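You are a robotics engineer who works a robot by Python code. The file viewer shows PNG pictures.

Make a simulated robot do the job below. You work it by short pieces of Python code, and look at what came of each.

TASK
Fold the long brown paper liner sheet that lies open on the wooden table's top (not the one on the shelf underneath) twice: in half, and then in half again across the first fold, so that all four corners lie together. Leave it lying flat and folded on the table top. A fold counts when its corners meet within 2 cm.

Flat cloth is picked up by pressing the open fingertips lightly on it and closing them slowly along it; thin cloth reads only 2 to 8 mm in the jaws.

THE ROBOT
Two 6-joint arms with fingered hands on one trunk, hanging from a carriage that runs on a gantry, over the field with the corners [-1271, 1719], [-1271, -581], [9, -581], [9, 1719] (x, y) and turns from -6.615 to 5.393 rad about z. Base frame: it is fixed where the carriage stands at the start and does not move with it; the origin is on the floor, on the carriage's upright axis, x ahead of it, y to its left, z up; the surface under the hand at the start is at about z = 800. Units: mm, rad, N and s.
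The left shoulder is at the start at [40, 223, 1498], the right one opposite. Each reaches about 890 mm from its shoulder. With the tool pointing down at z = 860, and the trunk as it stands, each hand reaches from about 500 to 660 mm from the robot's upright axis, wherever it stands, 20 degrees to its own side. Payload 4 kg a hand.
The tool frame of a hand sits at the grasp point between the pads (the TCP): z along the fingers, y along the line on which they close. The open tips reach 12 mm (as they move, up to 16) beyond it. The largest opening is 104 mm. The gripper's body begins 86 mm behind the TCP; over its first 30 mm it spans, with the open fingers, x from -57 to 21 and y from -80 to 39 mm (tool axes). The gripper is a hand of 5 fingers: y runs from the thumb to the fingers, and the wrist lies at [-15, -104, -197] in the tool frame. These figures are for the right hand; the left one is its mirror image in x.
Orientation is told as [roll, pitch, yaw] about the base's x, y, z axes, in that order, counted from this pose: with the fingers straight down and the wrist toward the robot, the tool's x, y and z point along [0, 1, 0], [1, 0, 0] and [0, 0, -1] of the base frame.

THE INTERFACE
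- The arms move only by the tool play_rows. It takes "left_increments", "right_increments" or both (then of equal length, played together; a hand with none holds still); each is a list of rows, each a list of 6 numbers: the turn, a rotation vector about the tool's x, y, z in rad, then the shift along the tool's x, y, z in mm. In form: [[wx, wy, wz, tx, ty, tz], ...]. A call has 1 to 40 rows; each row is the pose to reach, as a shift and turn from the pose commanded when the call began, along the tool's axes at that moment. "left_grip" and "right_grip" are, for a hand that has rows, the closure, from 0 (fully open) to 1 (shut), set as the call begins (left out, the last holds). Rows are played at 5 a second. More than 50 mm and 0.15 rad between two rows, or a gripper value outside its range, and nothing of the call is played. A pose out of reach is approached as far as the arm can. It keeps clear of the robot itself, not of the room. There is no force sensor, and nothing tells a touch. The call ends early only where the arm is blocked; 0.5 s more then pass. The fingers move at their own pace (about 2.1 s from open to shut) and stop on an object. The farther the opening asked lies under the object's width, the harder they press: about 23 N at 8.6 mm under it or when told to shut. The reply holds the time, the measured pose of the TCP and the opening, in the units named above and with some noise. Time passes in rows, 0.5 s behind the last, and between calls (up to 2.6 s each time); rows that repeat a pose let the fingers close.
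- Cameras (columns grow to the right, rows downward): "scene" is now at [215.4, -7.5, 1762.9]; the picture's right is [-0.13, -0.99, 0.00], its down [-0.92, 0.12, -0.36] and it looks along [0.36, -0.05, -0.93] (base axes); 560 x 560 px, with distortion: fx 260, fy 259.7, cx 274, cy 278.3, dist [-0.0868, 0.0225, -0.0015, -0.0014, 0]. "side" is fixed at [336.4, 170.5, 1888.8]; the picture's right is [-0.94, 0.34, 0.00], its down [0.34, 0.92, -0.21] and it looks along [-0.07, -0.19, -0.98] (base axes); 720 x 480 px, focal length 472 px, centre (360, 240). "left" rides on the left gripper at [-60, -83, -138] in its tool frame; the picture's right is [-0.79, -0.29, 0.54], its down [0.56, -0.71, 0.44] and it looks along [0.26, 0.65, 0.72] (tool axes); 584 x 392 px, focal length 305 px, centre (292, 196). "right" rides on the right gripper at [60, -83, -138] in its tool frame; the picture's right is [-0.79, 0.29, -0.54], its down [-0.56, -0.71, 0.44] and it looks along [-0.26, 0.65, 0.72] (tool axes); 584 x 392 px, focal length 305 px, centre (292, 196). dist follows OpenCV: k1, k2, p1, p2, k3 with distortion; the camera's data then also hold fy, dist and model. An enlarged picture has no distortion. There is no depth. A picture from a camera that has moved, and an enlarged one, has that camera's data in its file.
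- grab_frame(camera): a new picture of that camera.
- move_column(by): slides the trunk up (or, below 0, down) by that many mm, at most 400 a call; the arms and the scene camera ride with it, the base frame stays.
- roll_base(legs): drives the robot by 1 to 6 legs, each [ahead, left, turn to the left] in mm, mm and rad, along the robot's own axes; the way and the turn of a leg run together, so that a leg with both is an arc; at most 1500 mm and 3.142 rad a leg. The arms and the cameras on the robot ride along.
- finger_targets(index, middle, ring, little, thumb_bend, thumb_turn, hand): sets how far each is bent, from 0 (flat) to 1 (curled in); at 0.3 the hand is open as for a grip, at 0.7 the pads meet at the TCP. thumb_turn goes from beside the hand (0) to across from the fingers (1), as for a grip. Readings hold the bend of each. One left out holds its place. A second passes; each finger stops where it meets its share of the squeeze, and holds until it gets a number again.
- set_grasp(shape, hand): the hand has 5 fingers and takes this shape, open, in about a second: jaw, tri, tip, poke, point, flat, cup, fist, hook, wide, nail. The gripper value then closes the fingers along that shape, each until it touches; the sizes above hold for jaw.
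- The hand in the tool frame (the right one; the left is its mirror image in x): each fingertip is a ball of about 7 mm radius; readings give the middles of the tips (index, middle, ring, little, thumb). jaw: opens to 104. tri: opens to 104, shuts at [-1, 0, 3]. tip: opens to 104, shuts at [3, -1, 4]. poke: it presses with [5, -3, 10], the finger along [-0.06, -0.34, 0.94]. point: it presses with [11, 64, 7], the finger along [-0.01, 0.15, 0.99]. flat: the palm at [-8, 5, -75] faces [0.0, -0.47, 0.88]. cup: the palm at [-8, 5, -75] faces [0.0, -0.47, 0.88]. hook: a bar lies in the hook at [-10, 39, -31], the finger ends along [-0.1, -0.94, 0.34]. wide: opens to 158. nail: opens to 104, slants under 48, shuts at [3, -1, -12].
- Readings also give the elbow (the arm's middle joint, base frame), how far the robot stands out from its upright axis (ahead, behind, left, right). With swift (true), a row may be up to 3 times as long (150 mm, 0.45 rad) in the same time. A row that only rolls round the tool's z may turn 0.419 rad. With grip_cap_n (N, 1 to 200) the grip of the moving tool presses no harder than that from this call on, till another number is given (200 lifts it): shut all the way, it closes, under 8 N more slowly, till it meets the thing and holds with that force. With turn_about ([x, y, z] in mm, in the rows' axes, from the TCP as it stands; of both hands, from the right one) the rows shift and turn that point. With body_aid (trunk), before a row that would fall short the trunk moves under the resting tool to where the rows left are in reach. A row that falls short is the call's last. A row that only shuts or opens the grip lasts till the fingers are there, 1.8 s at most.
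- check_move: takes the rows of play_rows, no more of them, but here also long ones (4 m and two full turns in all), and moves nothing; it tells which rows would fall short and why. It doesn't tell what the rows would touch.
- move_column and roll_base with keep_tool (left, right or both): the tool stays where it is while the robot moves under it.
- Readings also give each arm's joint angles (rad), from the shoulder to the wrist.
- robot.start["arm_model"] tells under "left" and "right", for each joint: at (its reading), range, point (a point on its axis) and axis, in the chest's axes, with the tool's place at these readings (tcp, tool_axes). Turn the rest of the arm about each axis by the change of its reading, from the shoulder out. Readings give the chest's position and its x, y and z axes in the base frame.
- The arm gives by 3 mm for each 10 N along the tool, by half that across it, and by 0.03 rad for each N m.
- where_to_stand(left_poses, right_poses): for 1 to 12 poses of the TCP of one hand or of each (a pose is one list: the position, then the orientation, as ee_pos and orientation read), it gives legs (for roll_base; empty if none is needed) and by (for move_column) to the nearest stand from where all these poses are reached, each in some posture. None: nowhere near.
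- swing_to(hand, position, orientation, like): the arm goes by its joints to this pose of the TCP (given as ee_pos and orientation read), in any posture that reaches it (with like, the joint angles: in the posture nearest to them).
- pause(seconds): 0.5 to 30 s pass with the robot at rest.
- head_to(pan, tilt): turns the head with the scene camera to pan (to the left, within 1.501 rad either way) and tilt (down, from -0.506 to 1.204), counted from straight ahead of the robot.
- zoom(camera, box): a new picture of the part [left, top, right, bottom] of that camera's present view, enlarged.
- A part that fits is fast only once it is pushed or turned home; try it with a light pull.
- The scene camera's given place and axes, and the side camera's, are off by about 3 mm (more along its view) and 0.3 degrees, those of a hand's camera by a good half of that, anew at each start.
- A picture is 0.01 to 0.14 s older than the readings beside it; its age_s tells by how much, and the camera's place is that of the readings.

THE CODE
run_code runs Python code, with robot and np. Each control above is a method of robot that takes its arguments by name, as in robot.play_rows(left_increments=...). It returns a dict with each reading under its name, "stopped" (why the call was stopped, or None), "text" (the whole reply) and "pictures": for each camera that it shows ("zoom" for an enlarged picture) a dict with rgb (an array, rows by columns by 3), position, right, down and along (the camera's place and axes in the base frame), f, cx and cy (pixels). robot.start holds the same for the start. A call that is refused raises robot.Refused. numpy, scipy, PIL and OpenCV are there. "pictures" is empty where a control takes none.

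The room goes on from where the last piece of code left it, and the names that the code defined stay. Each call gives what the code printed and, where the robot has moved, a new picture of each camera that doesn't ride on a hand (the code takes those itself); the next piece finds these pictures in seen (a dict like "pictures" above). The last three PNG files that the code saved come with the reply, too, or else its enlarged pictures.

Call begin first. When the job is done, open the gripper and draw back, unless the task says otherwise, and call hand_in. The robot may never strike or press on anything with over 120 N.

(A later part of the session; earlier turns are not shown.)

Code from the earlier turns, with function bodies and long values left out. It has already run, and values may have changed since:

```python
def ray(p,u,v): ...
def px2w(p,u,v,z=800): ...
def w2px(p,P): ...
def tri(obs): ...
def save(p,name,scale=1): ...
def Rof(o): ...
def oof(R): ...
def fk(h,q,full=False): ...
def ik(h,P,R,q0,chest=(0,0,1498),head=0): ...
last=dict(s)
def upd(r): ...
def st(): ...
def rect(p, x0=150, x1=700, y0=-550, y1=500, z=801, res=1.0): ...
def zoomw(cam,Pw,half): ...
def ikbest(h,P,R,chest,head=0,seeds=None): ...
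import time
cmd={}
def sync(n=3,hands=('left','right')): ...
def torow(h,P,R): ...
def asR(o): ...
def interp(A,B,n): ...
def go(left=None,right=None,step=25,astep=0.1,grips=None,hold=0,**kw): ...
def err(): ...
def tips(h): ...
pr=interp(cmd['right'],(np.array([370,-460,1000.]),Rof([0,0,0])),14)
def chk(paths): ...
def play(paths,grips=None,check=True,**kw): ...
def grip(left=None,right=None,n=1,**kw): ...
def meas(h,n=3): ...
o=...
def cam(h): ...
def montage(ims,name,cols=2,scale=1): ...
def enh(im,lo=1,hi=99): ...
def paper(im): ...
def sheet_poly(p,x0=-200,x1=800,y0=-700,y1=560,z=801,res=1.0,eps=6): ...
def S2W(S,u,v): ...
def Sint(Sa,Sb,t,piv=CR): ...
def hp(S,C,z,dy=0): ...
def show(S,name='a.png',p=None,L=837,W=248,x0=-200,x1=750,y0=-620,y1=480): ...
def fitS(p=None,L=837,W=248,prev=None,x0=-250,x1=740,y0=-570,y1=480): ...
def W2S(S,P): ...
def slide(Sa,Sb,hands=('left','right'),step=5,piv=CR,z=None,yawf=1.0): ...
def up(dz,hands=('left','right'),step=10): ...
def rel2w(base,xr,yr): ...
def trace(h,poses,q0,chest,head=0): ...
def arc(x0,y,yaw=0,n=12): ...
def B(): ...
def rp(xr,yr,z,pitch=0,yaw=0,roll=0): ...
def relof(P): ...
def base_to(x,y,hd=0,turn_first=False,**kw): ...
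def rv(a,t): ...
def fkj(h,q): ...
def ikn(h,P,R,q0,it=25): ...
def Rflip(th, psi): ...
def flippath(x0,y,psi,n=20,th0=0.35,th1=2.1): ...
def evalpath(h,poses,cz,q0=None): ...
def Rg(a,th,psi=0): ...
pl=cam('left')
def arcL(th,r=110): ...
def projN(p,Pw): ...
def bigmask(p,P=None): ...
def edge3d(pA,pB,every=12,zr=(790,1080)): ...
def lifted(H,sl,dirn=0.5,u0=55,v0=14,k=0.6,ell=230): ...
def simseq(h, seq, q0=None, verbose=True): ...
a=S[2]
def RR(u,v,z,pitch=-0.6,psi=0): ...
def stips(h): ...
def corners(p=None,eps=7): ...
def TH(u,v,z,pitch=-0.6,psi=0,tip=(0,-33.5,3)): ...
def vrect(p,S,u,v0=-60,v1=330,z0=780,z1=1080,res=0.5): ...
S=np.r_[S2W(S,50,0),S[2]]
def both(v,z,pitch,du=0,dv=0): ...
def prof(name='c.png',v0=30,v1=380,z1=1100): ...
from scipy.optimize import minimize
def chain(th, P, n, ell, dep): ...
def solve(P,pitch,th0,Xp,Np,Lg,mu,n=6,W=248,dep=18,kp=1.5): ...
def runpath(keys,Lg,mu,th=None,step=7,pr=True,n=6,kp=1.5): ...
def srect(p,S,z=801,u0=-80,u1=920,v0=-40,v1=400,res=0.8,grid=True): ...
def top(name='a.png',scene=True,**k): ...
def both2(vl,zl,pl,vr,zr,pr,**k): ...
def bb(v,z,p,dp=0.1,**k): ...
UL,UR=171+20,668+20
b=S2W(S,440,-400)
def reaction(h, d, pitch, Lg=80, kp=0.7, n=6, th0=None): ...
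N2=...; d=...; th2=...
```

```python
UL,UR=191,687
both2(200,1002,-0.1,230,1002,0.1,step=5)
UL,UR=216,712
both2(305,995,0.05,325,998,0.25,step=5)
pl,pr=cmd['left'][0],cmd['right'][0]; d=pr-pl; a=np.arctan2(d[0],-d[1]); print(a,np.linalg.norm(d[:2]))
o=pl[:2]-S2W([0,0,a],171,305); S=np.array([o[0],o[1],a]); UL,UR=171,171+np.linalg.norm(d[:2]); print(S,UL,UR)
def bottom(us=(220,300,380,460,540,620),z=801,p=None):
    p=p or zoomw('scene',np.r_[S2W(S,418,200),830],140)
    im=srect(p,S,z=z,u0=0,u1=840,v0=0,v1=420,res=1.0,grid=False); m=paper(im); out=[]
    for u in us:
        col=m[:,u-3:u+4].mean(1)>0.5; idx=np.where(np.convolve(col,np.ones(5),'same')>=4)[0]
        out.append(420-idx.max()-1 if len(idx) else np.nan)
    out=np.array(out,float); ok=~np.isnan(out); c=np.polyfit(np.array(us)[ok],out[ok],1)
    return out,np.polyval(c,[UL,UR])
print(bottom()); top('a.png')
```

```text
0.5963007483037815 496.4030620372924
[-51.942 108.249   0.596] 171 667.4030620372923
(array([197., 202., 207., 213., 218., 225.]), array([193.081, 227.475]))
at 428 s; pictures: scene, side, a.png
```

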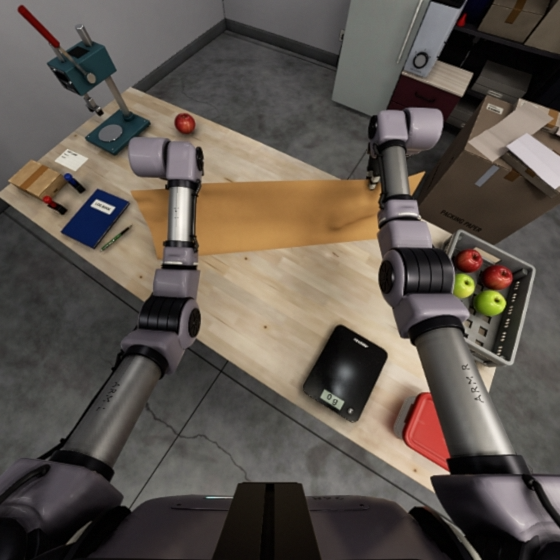

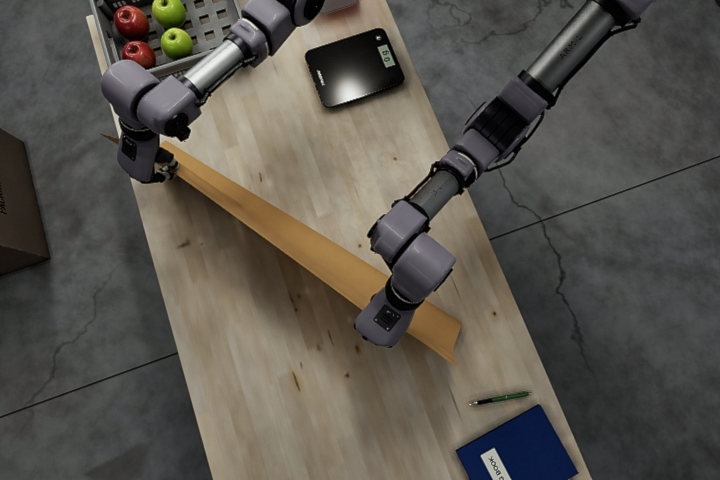

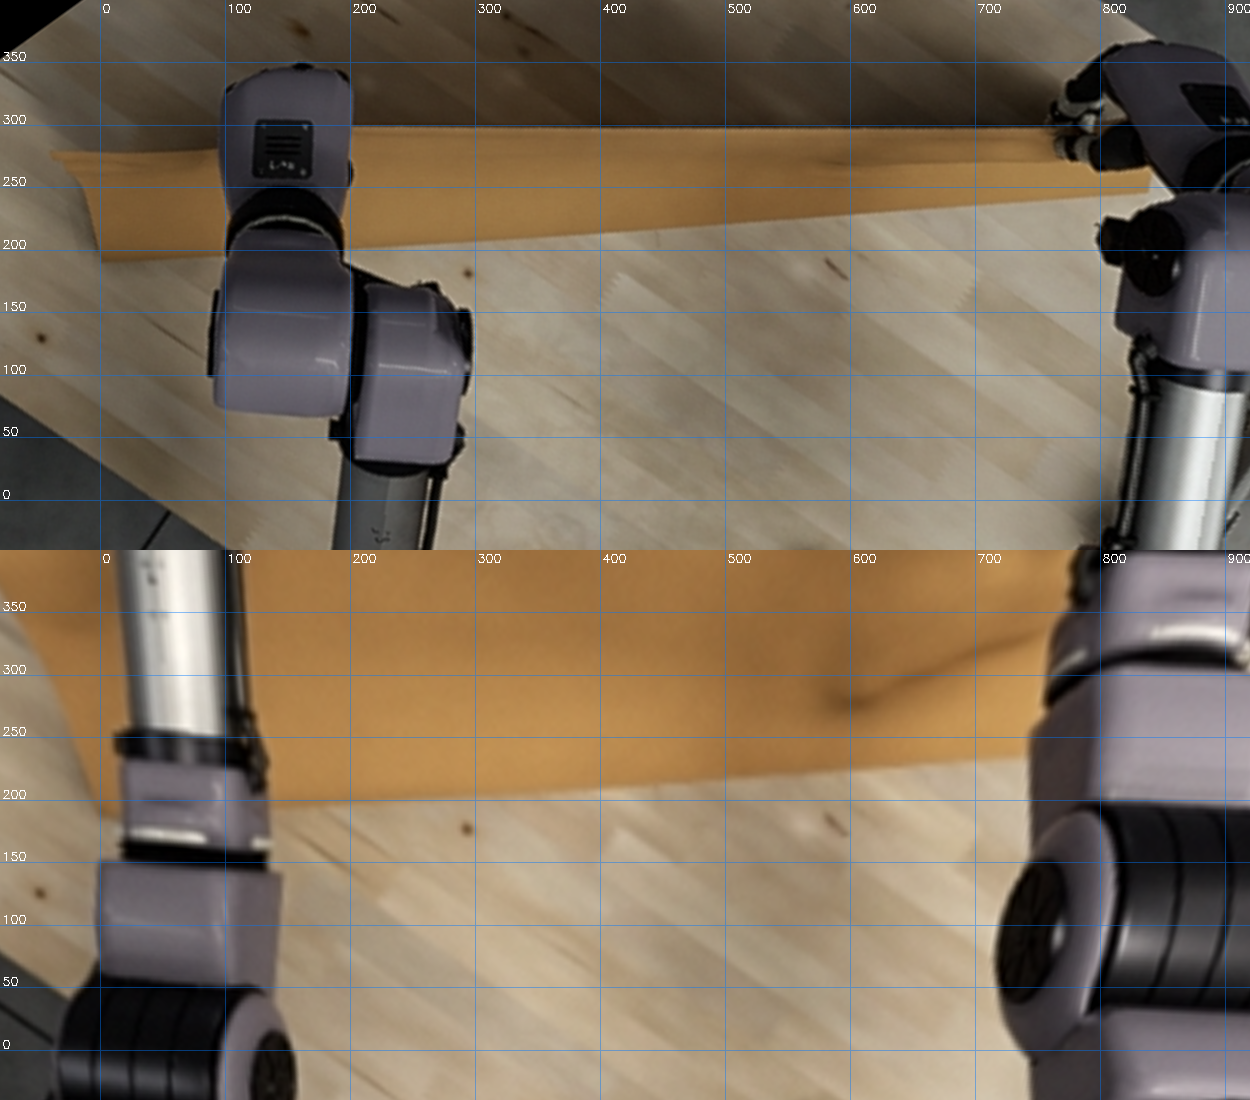

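```python
z=zoomw('scene',np.r_[S2W(S,640,270),880],55); z2=zoomw('scene',np.r_[S2W(S,400,270),880],120)
montage([z,enh(z['rgb']),z2,enh(z2['rgb'])],'a.png')
r_=cam('right'); l_=cam('left'); montage([l_,r_,enh(l_['rgb']),enh(r_['rgb'])],'r.png')
prof('c.png',v0=120,v1=420)
```

```text
at 428 s; pictures: a.png, r.png, c.png
```

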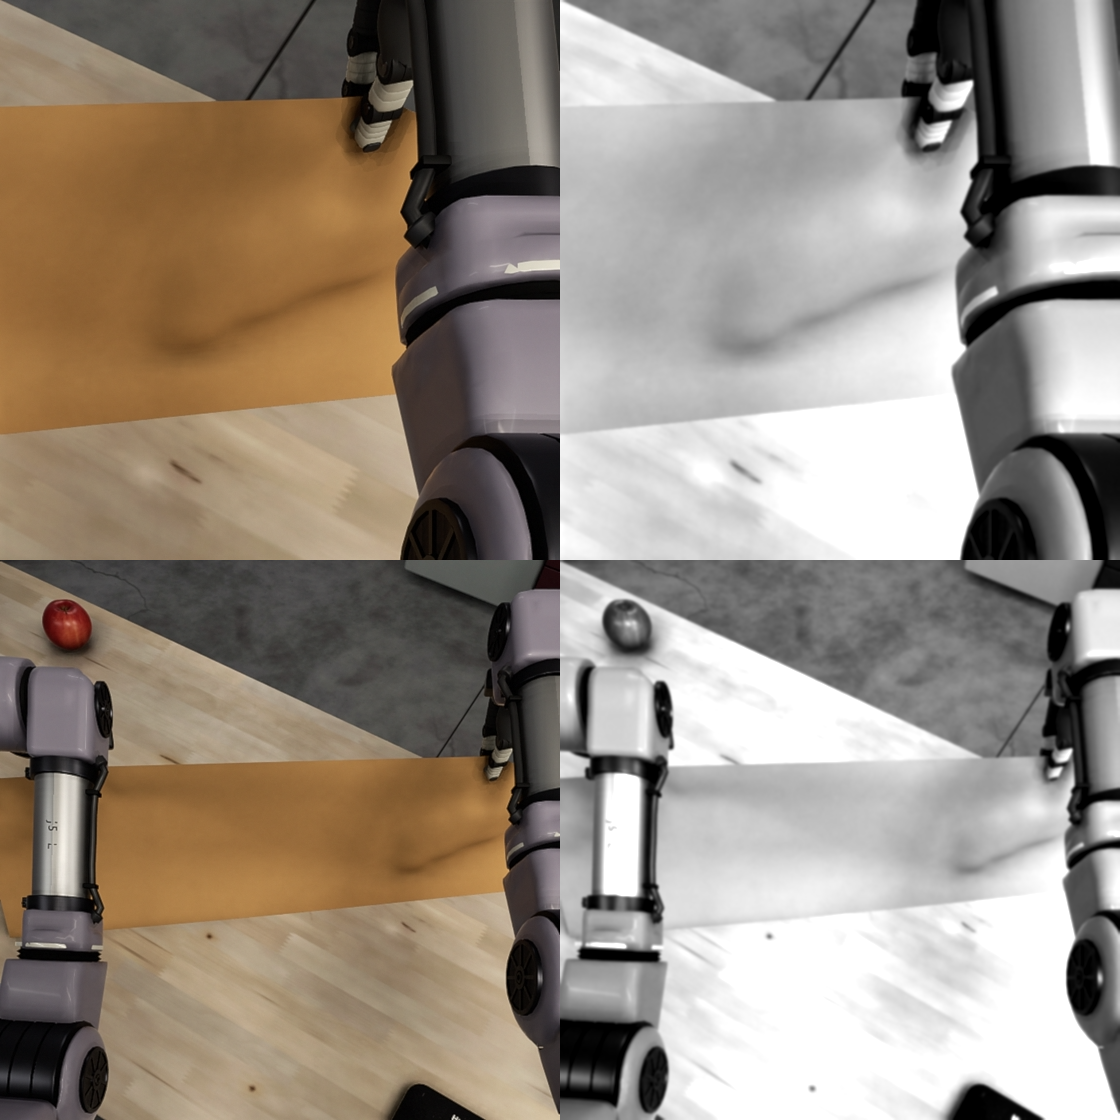

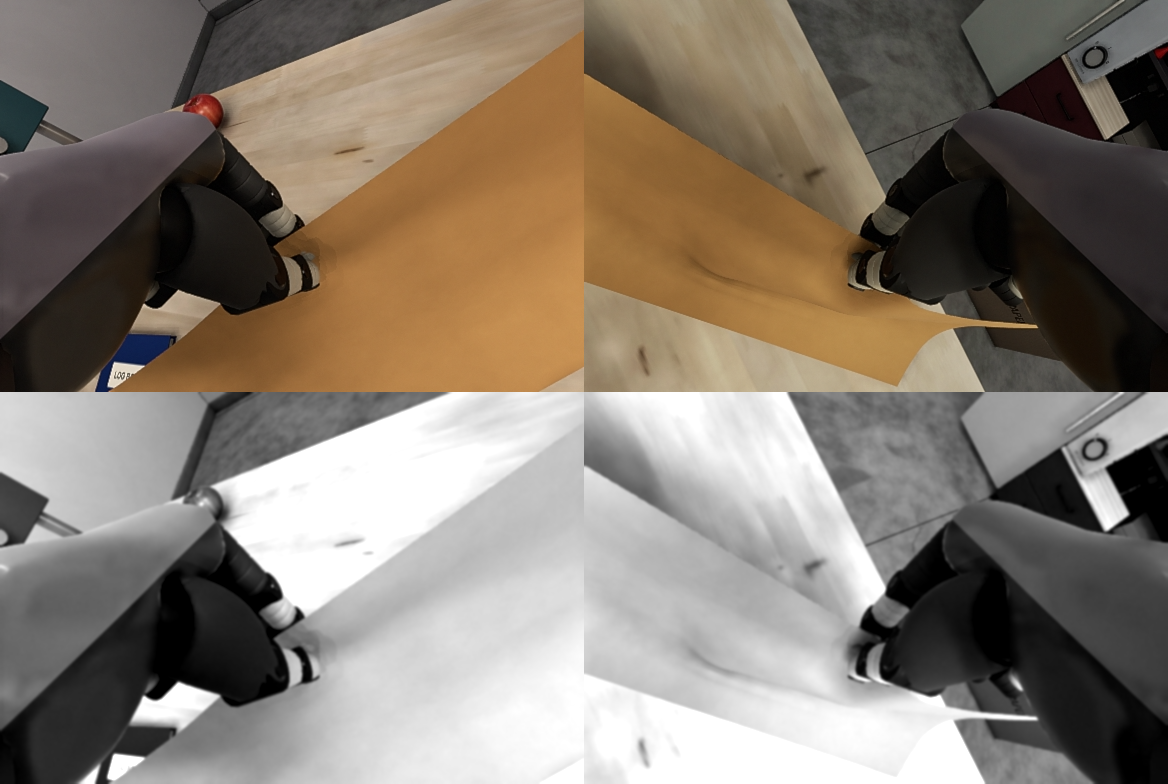

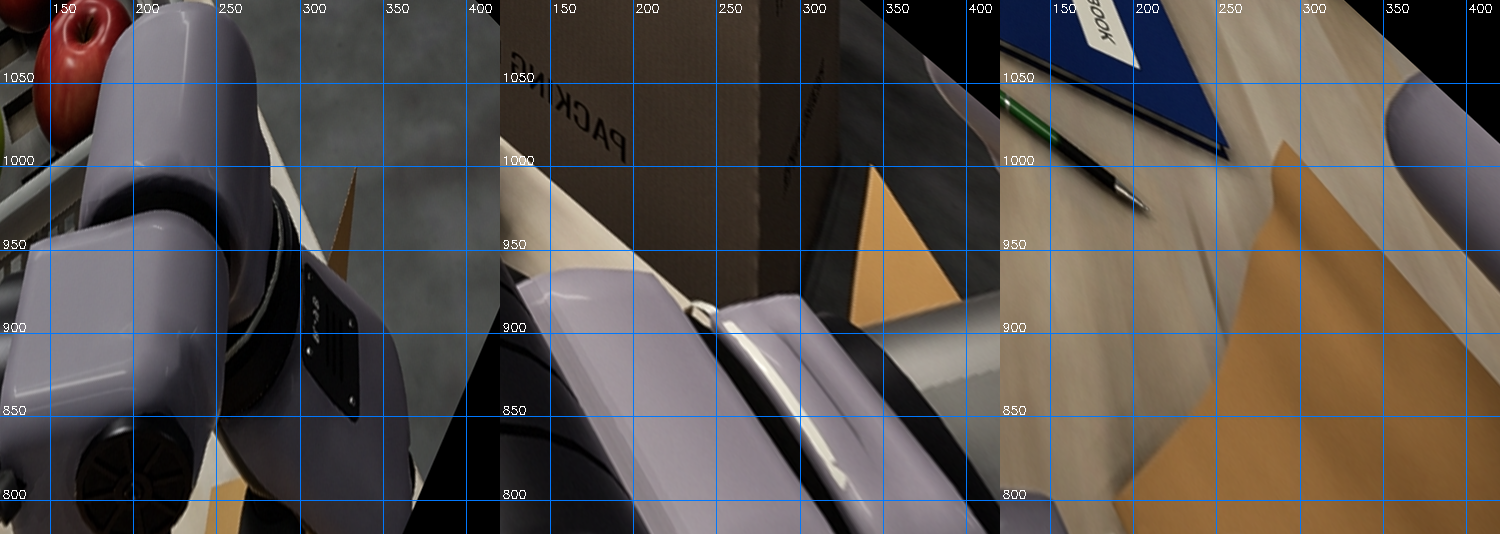

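```python
both2(288,1000,0.05,312,1003,-0.05,step=3,hold=2)
print(bottom())
z=zoomw('scene',np.r_[S2W(S,640,270),880],55); z2=zoomw('scene',np.r_[S2W(S,400,270),880],120)
montage([z,z2],'a.png')
r_=cam('right'); l_=cam('left'); montage([l_,r_],'r.png')
```

```text
(array([191., 209., 227., 244., 263., 281.]), array([179.897, 291.411]))
at 430 s; pictures: scene, side, a.png, r.png
```

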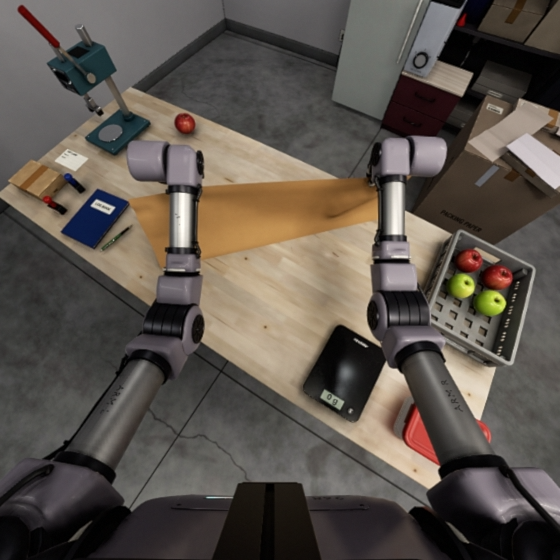

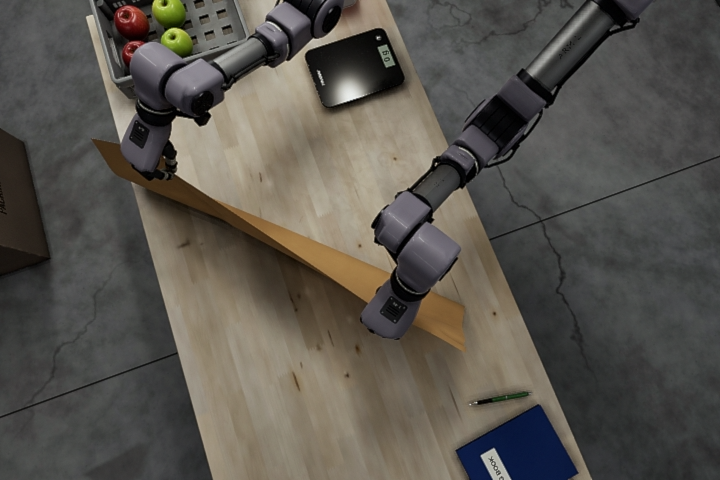

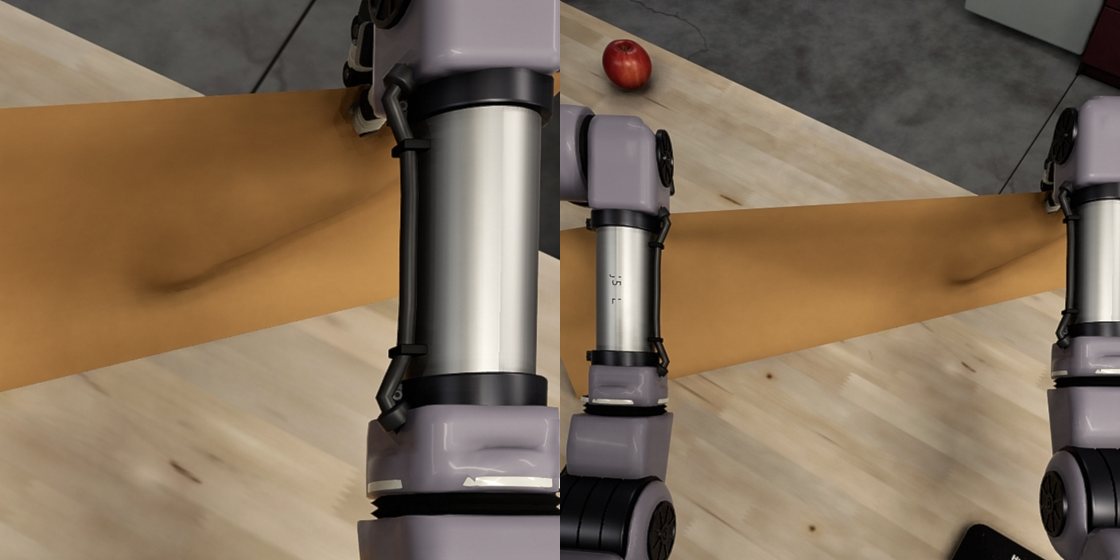

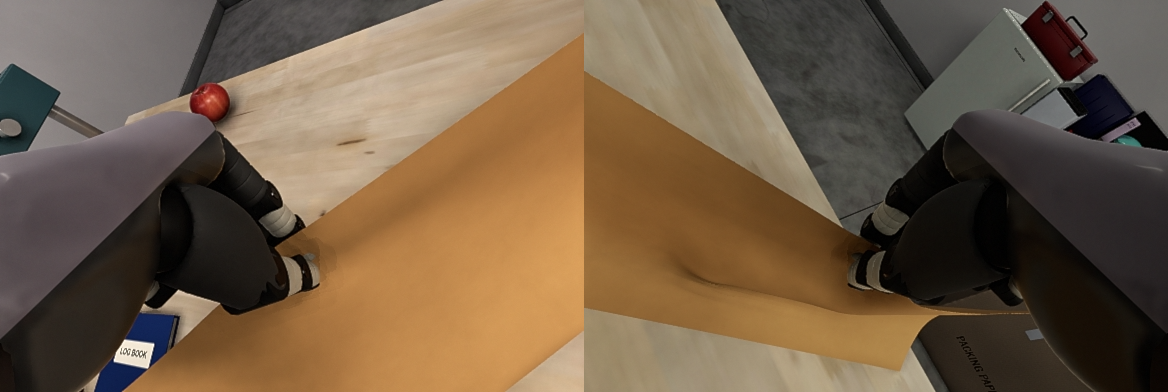

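```python
ims=[];ims2=[]
for dd in [1.5,1.5]:
    UL+=dd;UR-=dd
    both2(288,1000,0.05,312,1003,0.0,step=1,hold=3)
    print(np.linalg.norm(np.array(last['left_ee_pos'])-last['right_ee_pos']),bottom())
    ims.append(zoomw('scene',np.r_[S2W(S,418,270),880],140)); ims2+= [cam('left'),cam('right')]
montage(ims,'a.png'); montage(ims2,'r.png')
```

```text
493.9303999552974 (array([191., 209., 227., 245., 263., 282.]), array([180.037, 291.934]))
491.2487557236151 (array([191., 209., 227., 245., 263., 282.]), array([180.377, 291.594]))
at 432 s; pictures: scene, side, a.png, r.png
```

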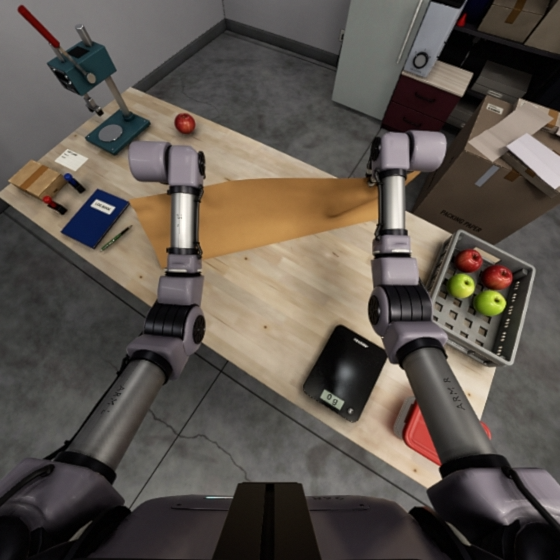

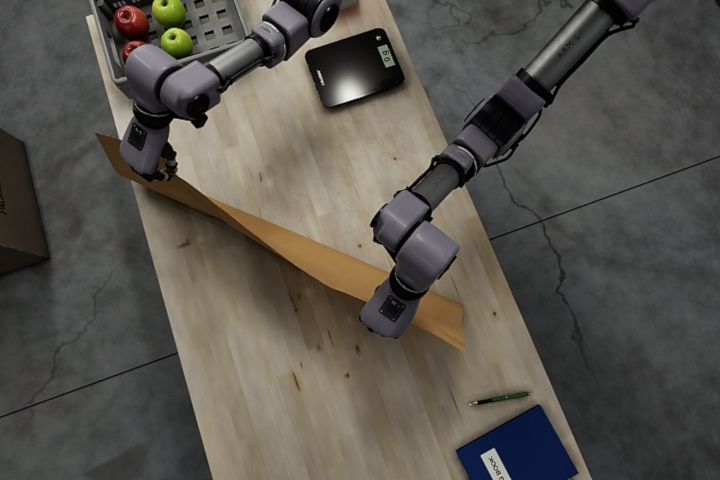

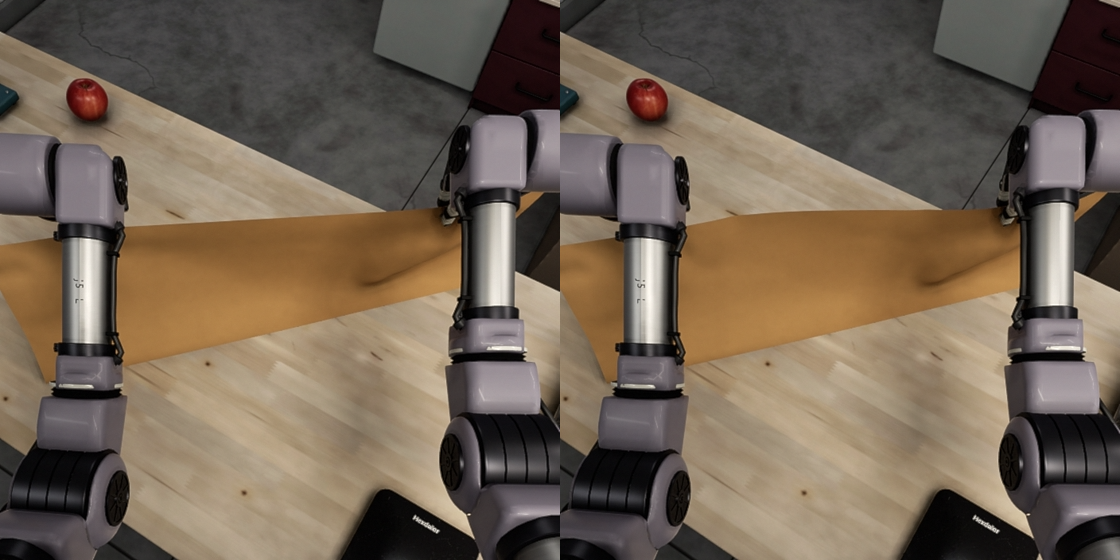

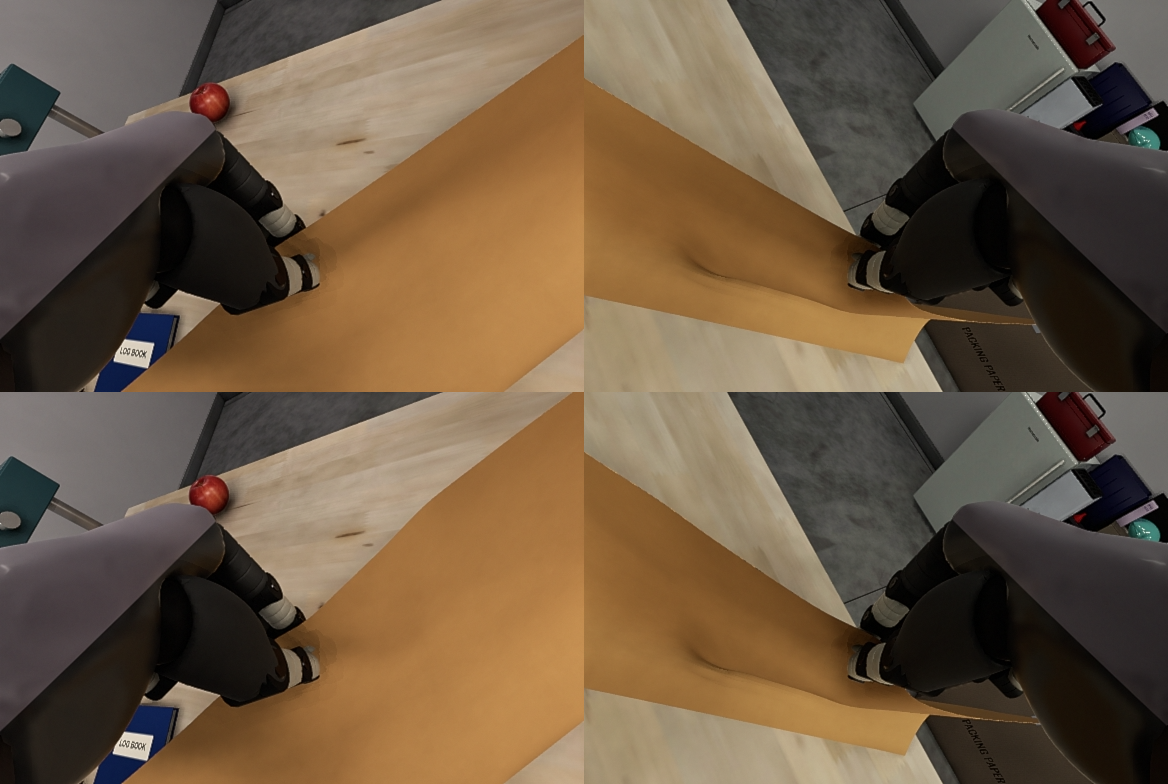

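```python
UL-=1.5;UR+=1.5
both2(280,1042,0.1,290,1045,0.1,step=3,hold=5)
z=zoomw('scene',np.r_[S2W(S,640,270),920],65); z2=zoomw('scene',np.r_[S2W(S,418,270),920],150)
montage([z,z2],'a.png')
montage([cam('left'),cam('right')],'r.png'); top('b.png',scene=False,z=815)
```

```text
at 437 s; pictures: scene, side, a.png, r.png, b.png
```

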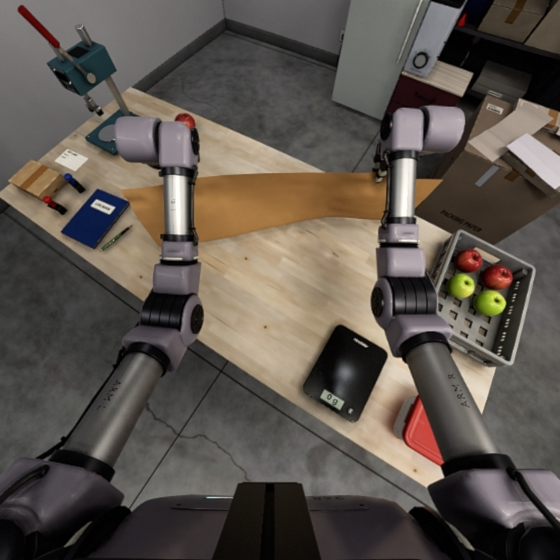

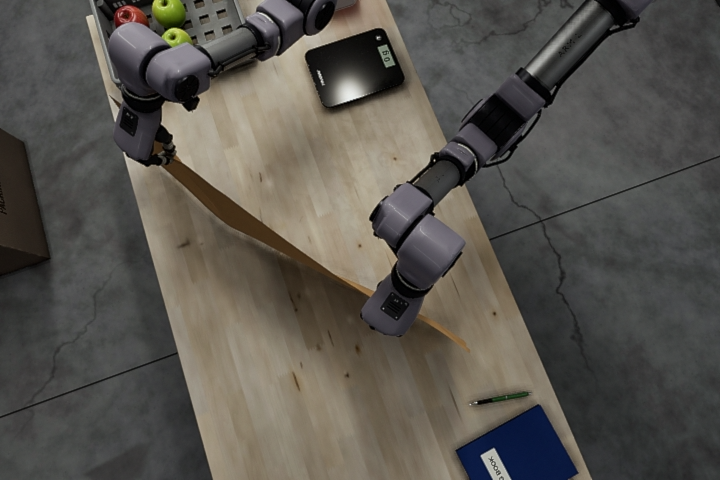

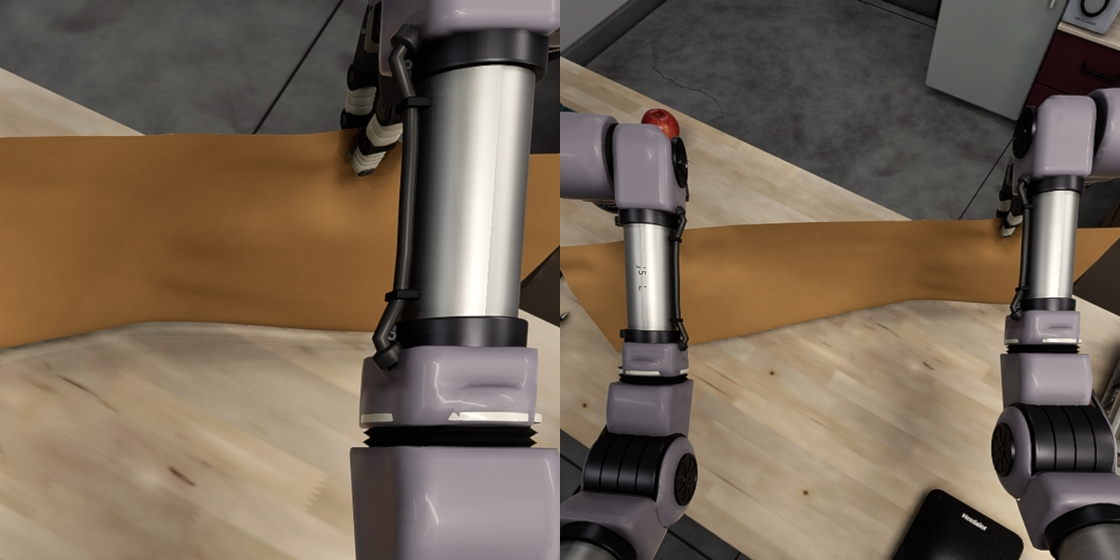

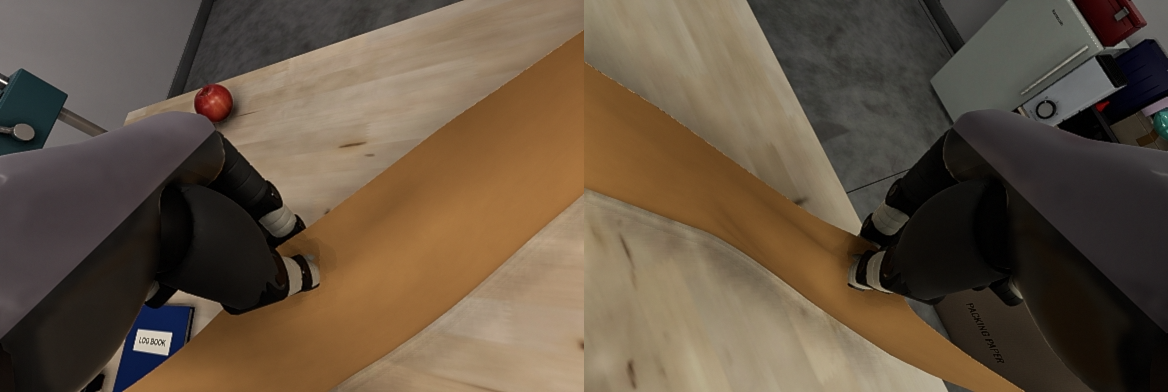

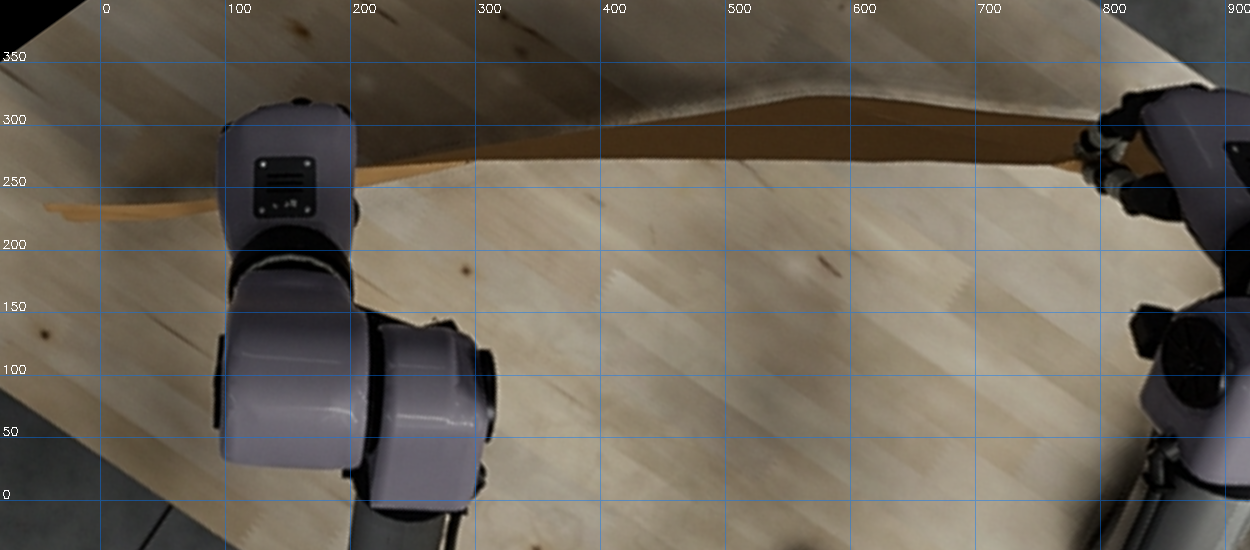

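```python
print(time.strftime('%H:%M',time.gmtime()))
both2(262,1040,-0.3,262,1043,-0.3,step=4)
both2(215,1015,-0.4,215,1018,-0.4,step=4)
both2(150,965,-0.52,150,968,-0.52,step=5)
both2(100,905,-0.62,100,908,-0.62,step=5,hold=2); st()
top('a.png'); montage([cam('left'),cam('right')],'r.png'); prof('c.png',v0=30,v1=350,z1=1000)
```

```text
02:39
Traceback (most recent call last):
  File "code68", line 4, in <module>
    both2(215,1015,-0.4,215,1018,-0.4,step=4)
    ~~~~~^^^^^^^^^^^^^^^^^^^^^^^^^^^^^^^^^^^^
  File "code56", line 2, in both2
    def both2(vl,zl,pl,vr,zr,pr,**k): go(left=RR(UL,vl,zl,pl),right=RR(UR,vr,zr,pr),**{'step':4,'astep':0.04,**k})
                                      ~~^^^^^^^^^^^^^^^^^^^^^^^^^^^^^^^^^^^^^^^^^^^^^^^^^^^^^^^^^^^^^^^^^^^^^^^^^^
  File "code7", line 39, in go
    return play({h:interp(cmd[h],t,n)+[t]*hold for h,t in T.items()},grips,**kw)
  File "code9", line 12, in play
    if bad: raise RuntimeError('would fall short: %s'%bad)
            ^^^^^^^^^^^^^^^^^^^^^^^^^^^^^^^^^^^^^^^^^^^^^^
RuntimeError: would fall short: [('left hand would fall short', "row 14 (row 14: the arm would meet the robot's body; short by 7.0 mm and 0.017 rad; the last pose is in reach with the trunk moved by -50.0 mm; with body_aid the robot looks for a place from which the rows are in reach)")]
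at 440 s; pictures: scene, side
```

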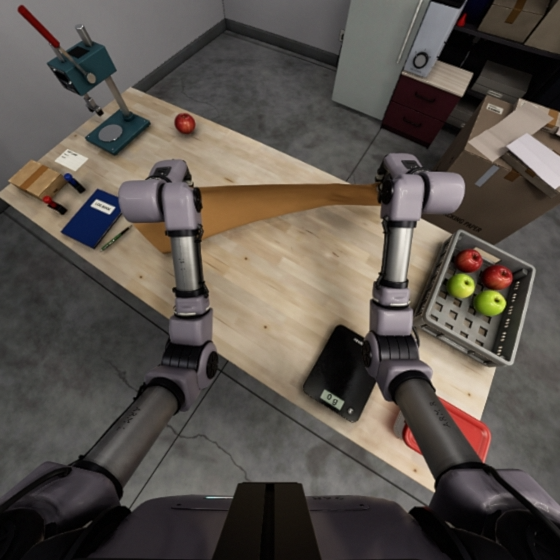

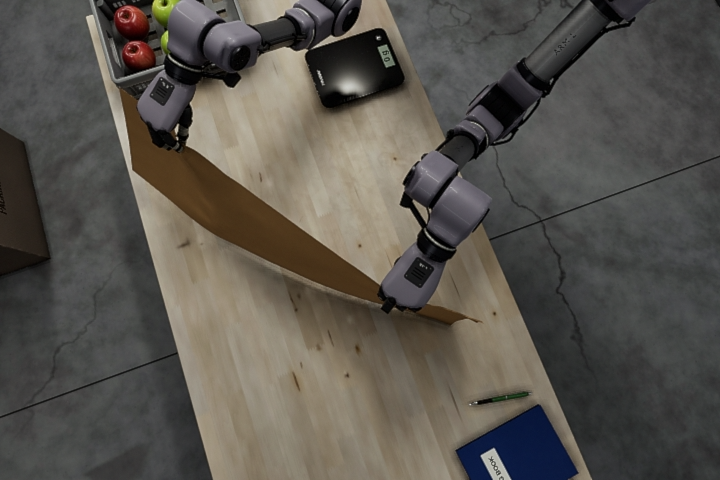

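```python
b=S2W(S,418,-470); base_to(b[0],b[1],S[2],keep_tool='both')
r=upd(robot.move_column(by=-20,keep_tool='both')); sync(); st()
def uvz(h): return np.round(np.r_[W2S(S,cmd[h][0]),cmd[h][0][2]],1)
print(uvz('left'),uvz('right'))
UL,UR=171,665
both2(215,1022,-0.4,215,1025,-0.4,step=4)
both2(170,1000,-0.45,170,1003,-0.45,step=4); top('b.png',scene=False)
both2(140,965,-0.52,140,968,-0.52,step=5)
both2(95,905,-0.62,95,908,-0.62,step=5,hold=2); st()
top('a.png'); prof('c.png',v0=30,v1=350,z1=1000)
```

```text
left [263.2, 111.8, 1040.0] [0.0, -0.303, 0.595] w 0.0 q [0.761, -0.056, 0.0, 1.372, -0.058, -1.183, 0.01]
right [539.7, -295.9, 1041.6] [-0.001, -0.3, 0.594] w 0.0 q [0.766, -0.054, 0.0, 1.372, -0.058, -1.194, 0.012]
base [-205.7, -505.1, 0.596] chest [-207.7, -505.0, 1286.3] t 448.0
[ 174.   262.7 1040. ] [ 666.7  262.6 1041.6]
left [122.5, 20.8, 905.4] [-0.002, -0.614, 0.594] w 0.0 q [-0.01, -0.075, 0.0, 1.895, -0.033, -0.625, -0.045]
right [399.9, -389.4, 907.2] [0.005, -0.615, 0.598] w 0.0 q [-0.012, -0.089, 0.0, 1.908, -0.035, -0.635, -0.056]
base [-205.7, -505.1, 0.596] chest [-207.6, -504.9, 1286.3] t 462.1
at 462 s; pictures: scene, side, b.png, a.png, c.png
```

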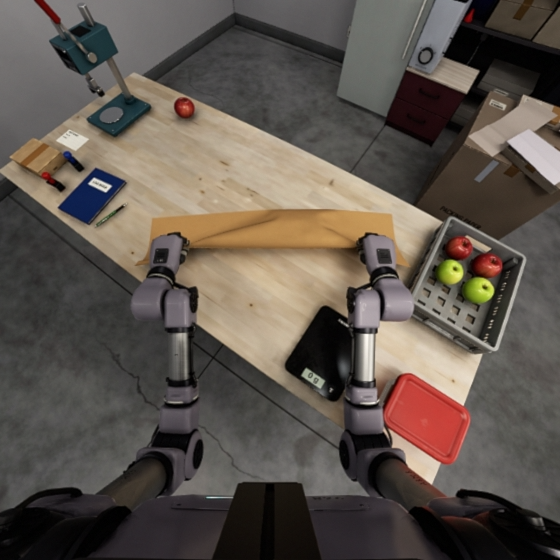

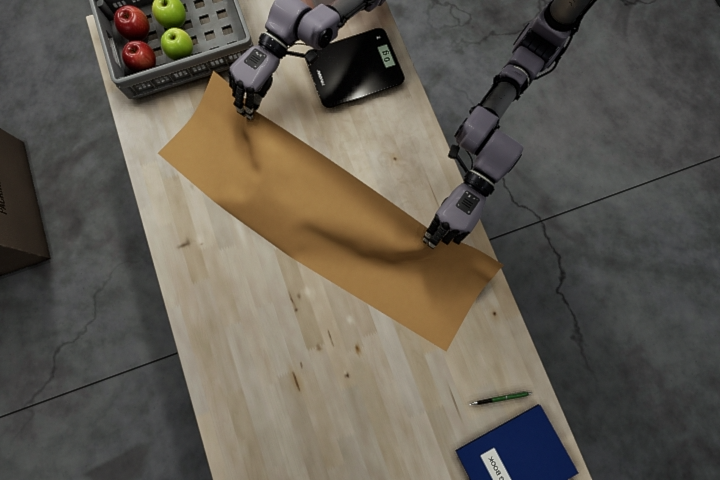

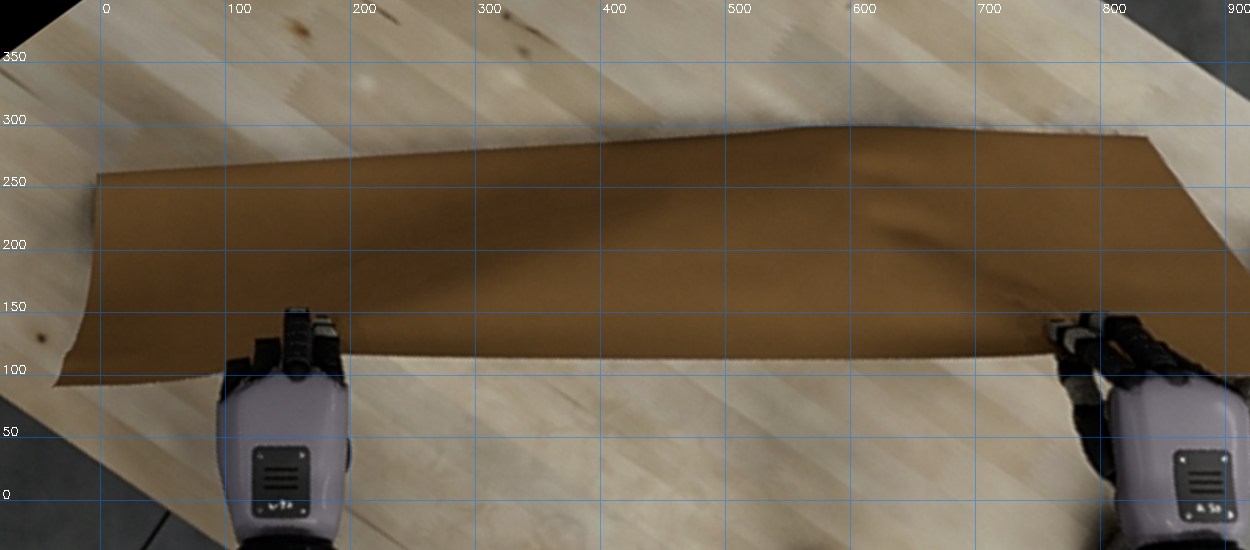

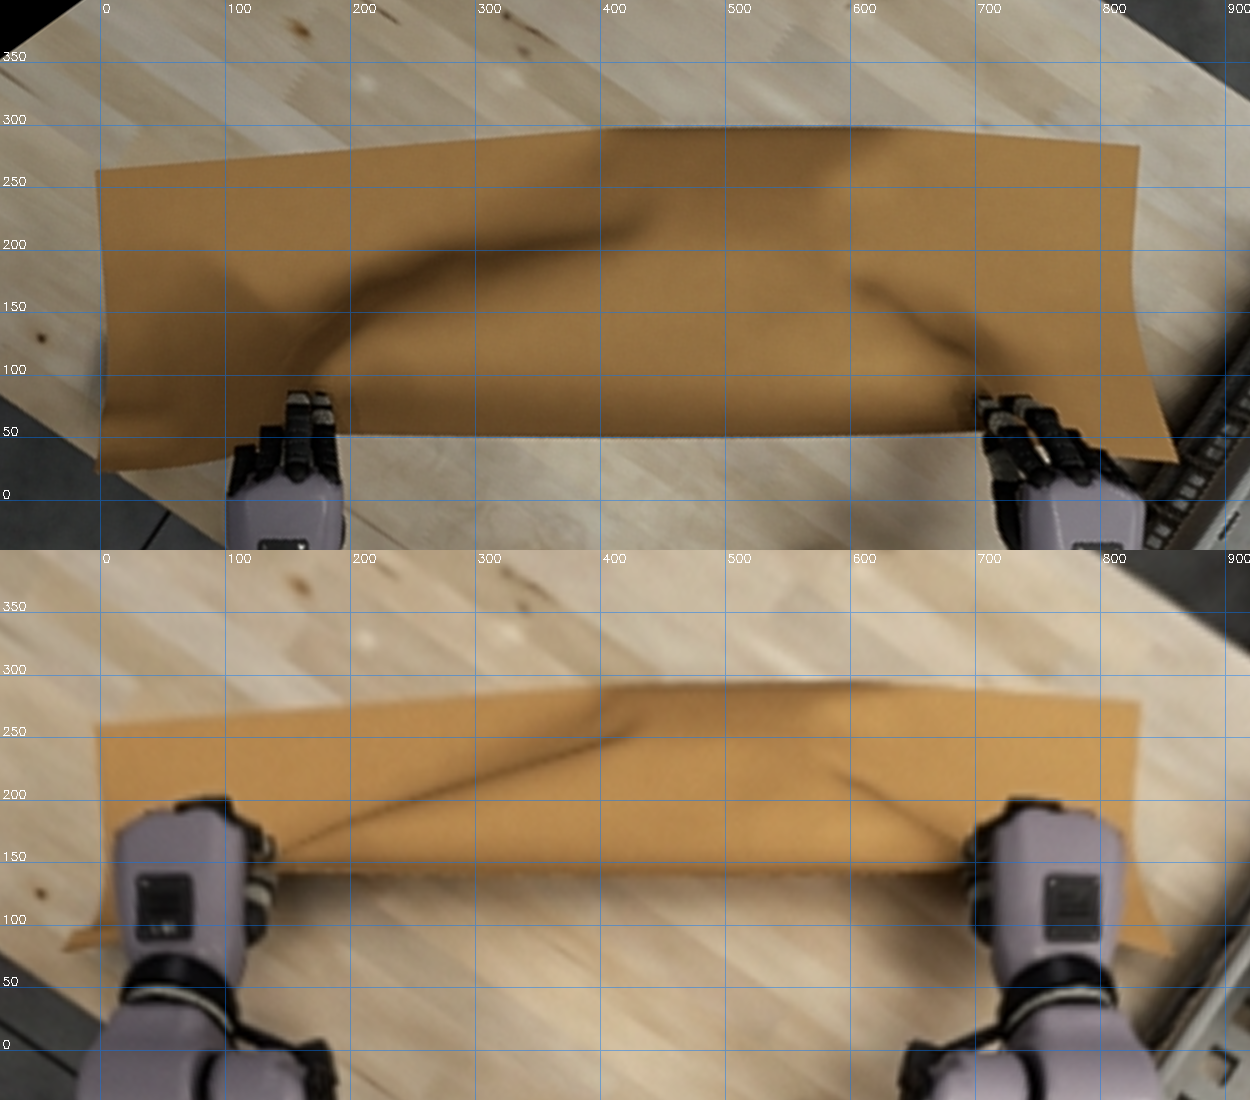

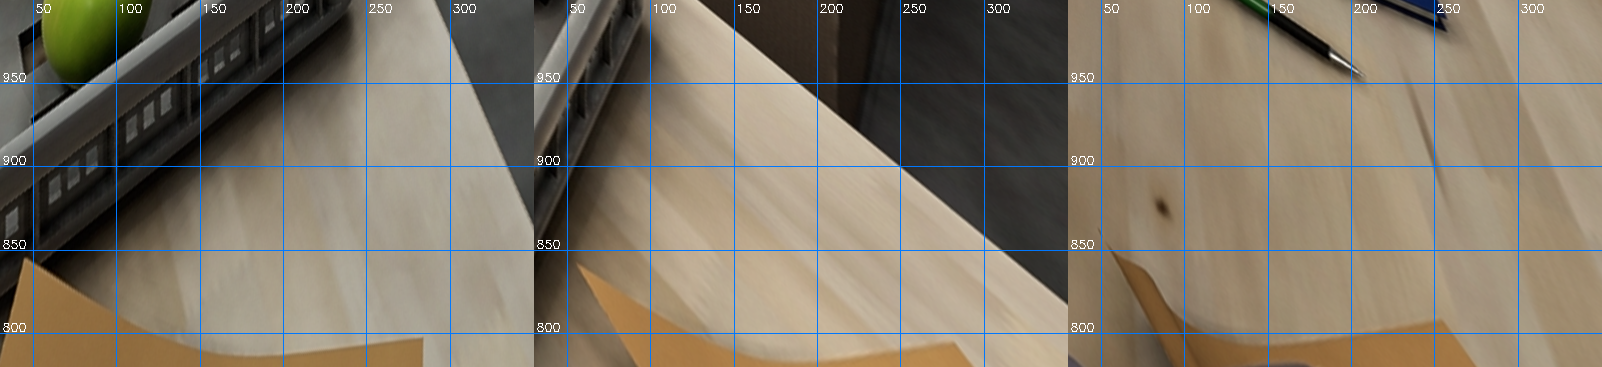

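```python
def thumb(h): t=tips(h)[4]; return np.r_[W2S(S,t),t[2]]
tl,tr=thumb('left'),thumb('right'); print(tl,tr)
go(left=TH(*tl,-0.65,0,tip=(0,-17,3)),right=TH(*tr,-0.65,0,tip=(0,-17,3)),grips={'left':0.8,'right':0.8},step=2,hold=4)
top('b.png',scene=False); montage([cam('left'),cam('right')],'r.png')
go(left=TH(tl[0],tl[1]-14,860,-0.7,0,tip=(0,-17,3)),right=TH(tr[0],tr[1]-14,860,-0.7,0,tip=(0,-17,3)),step=3,hold=4)
top('a.png')
```

```text
[170.318  90.656 897.651] [665.189  90.548 897.387]
at 468 s; pictures: scene, side, b.png, r.png, a.png
```

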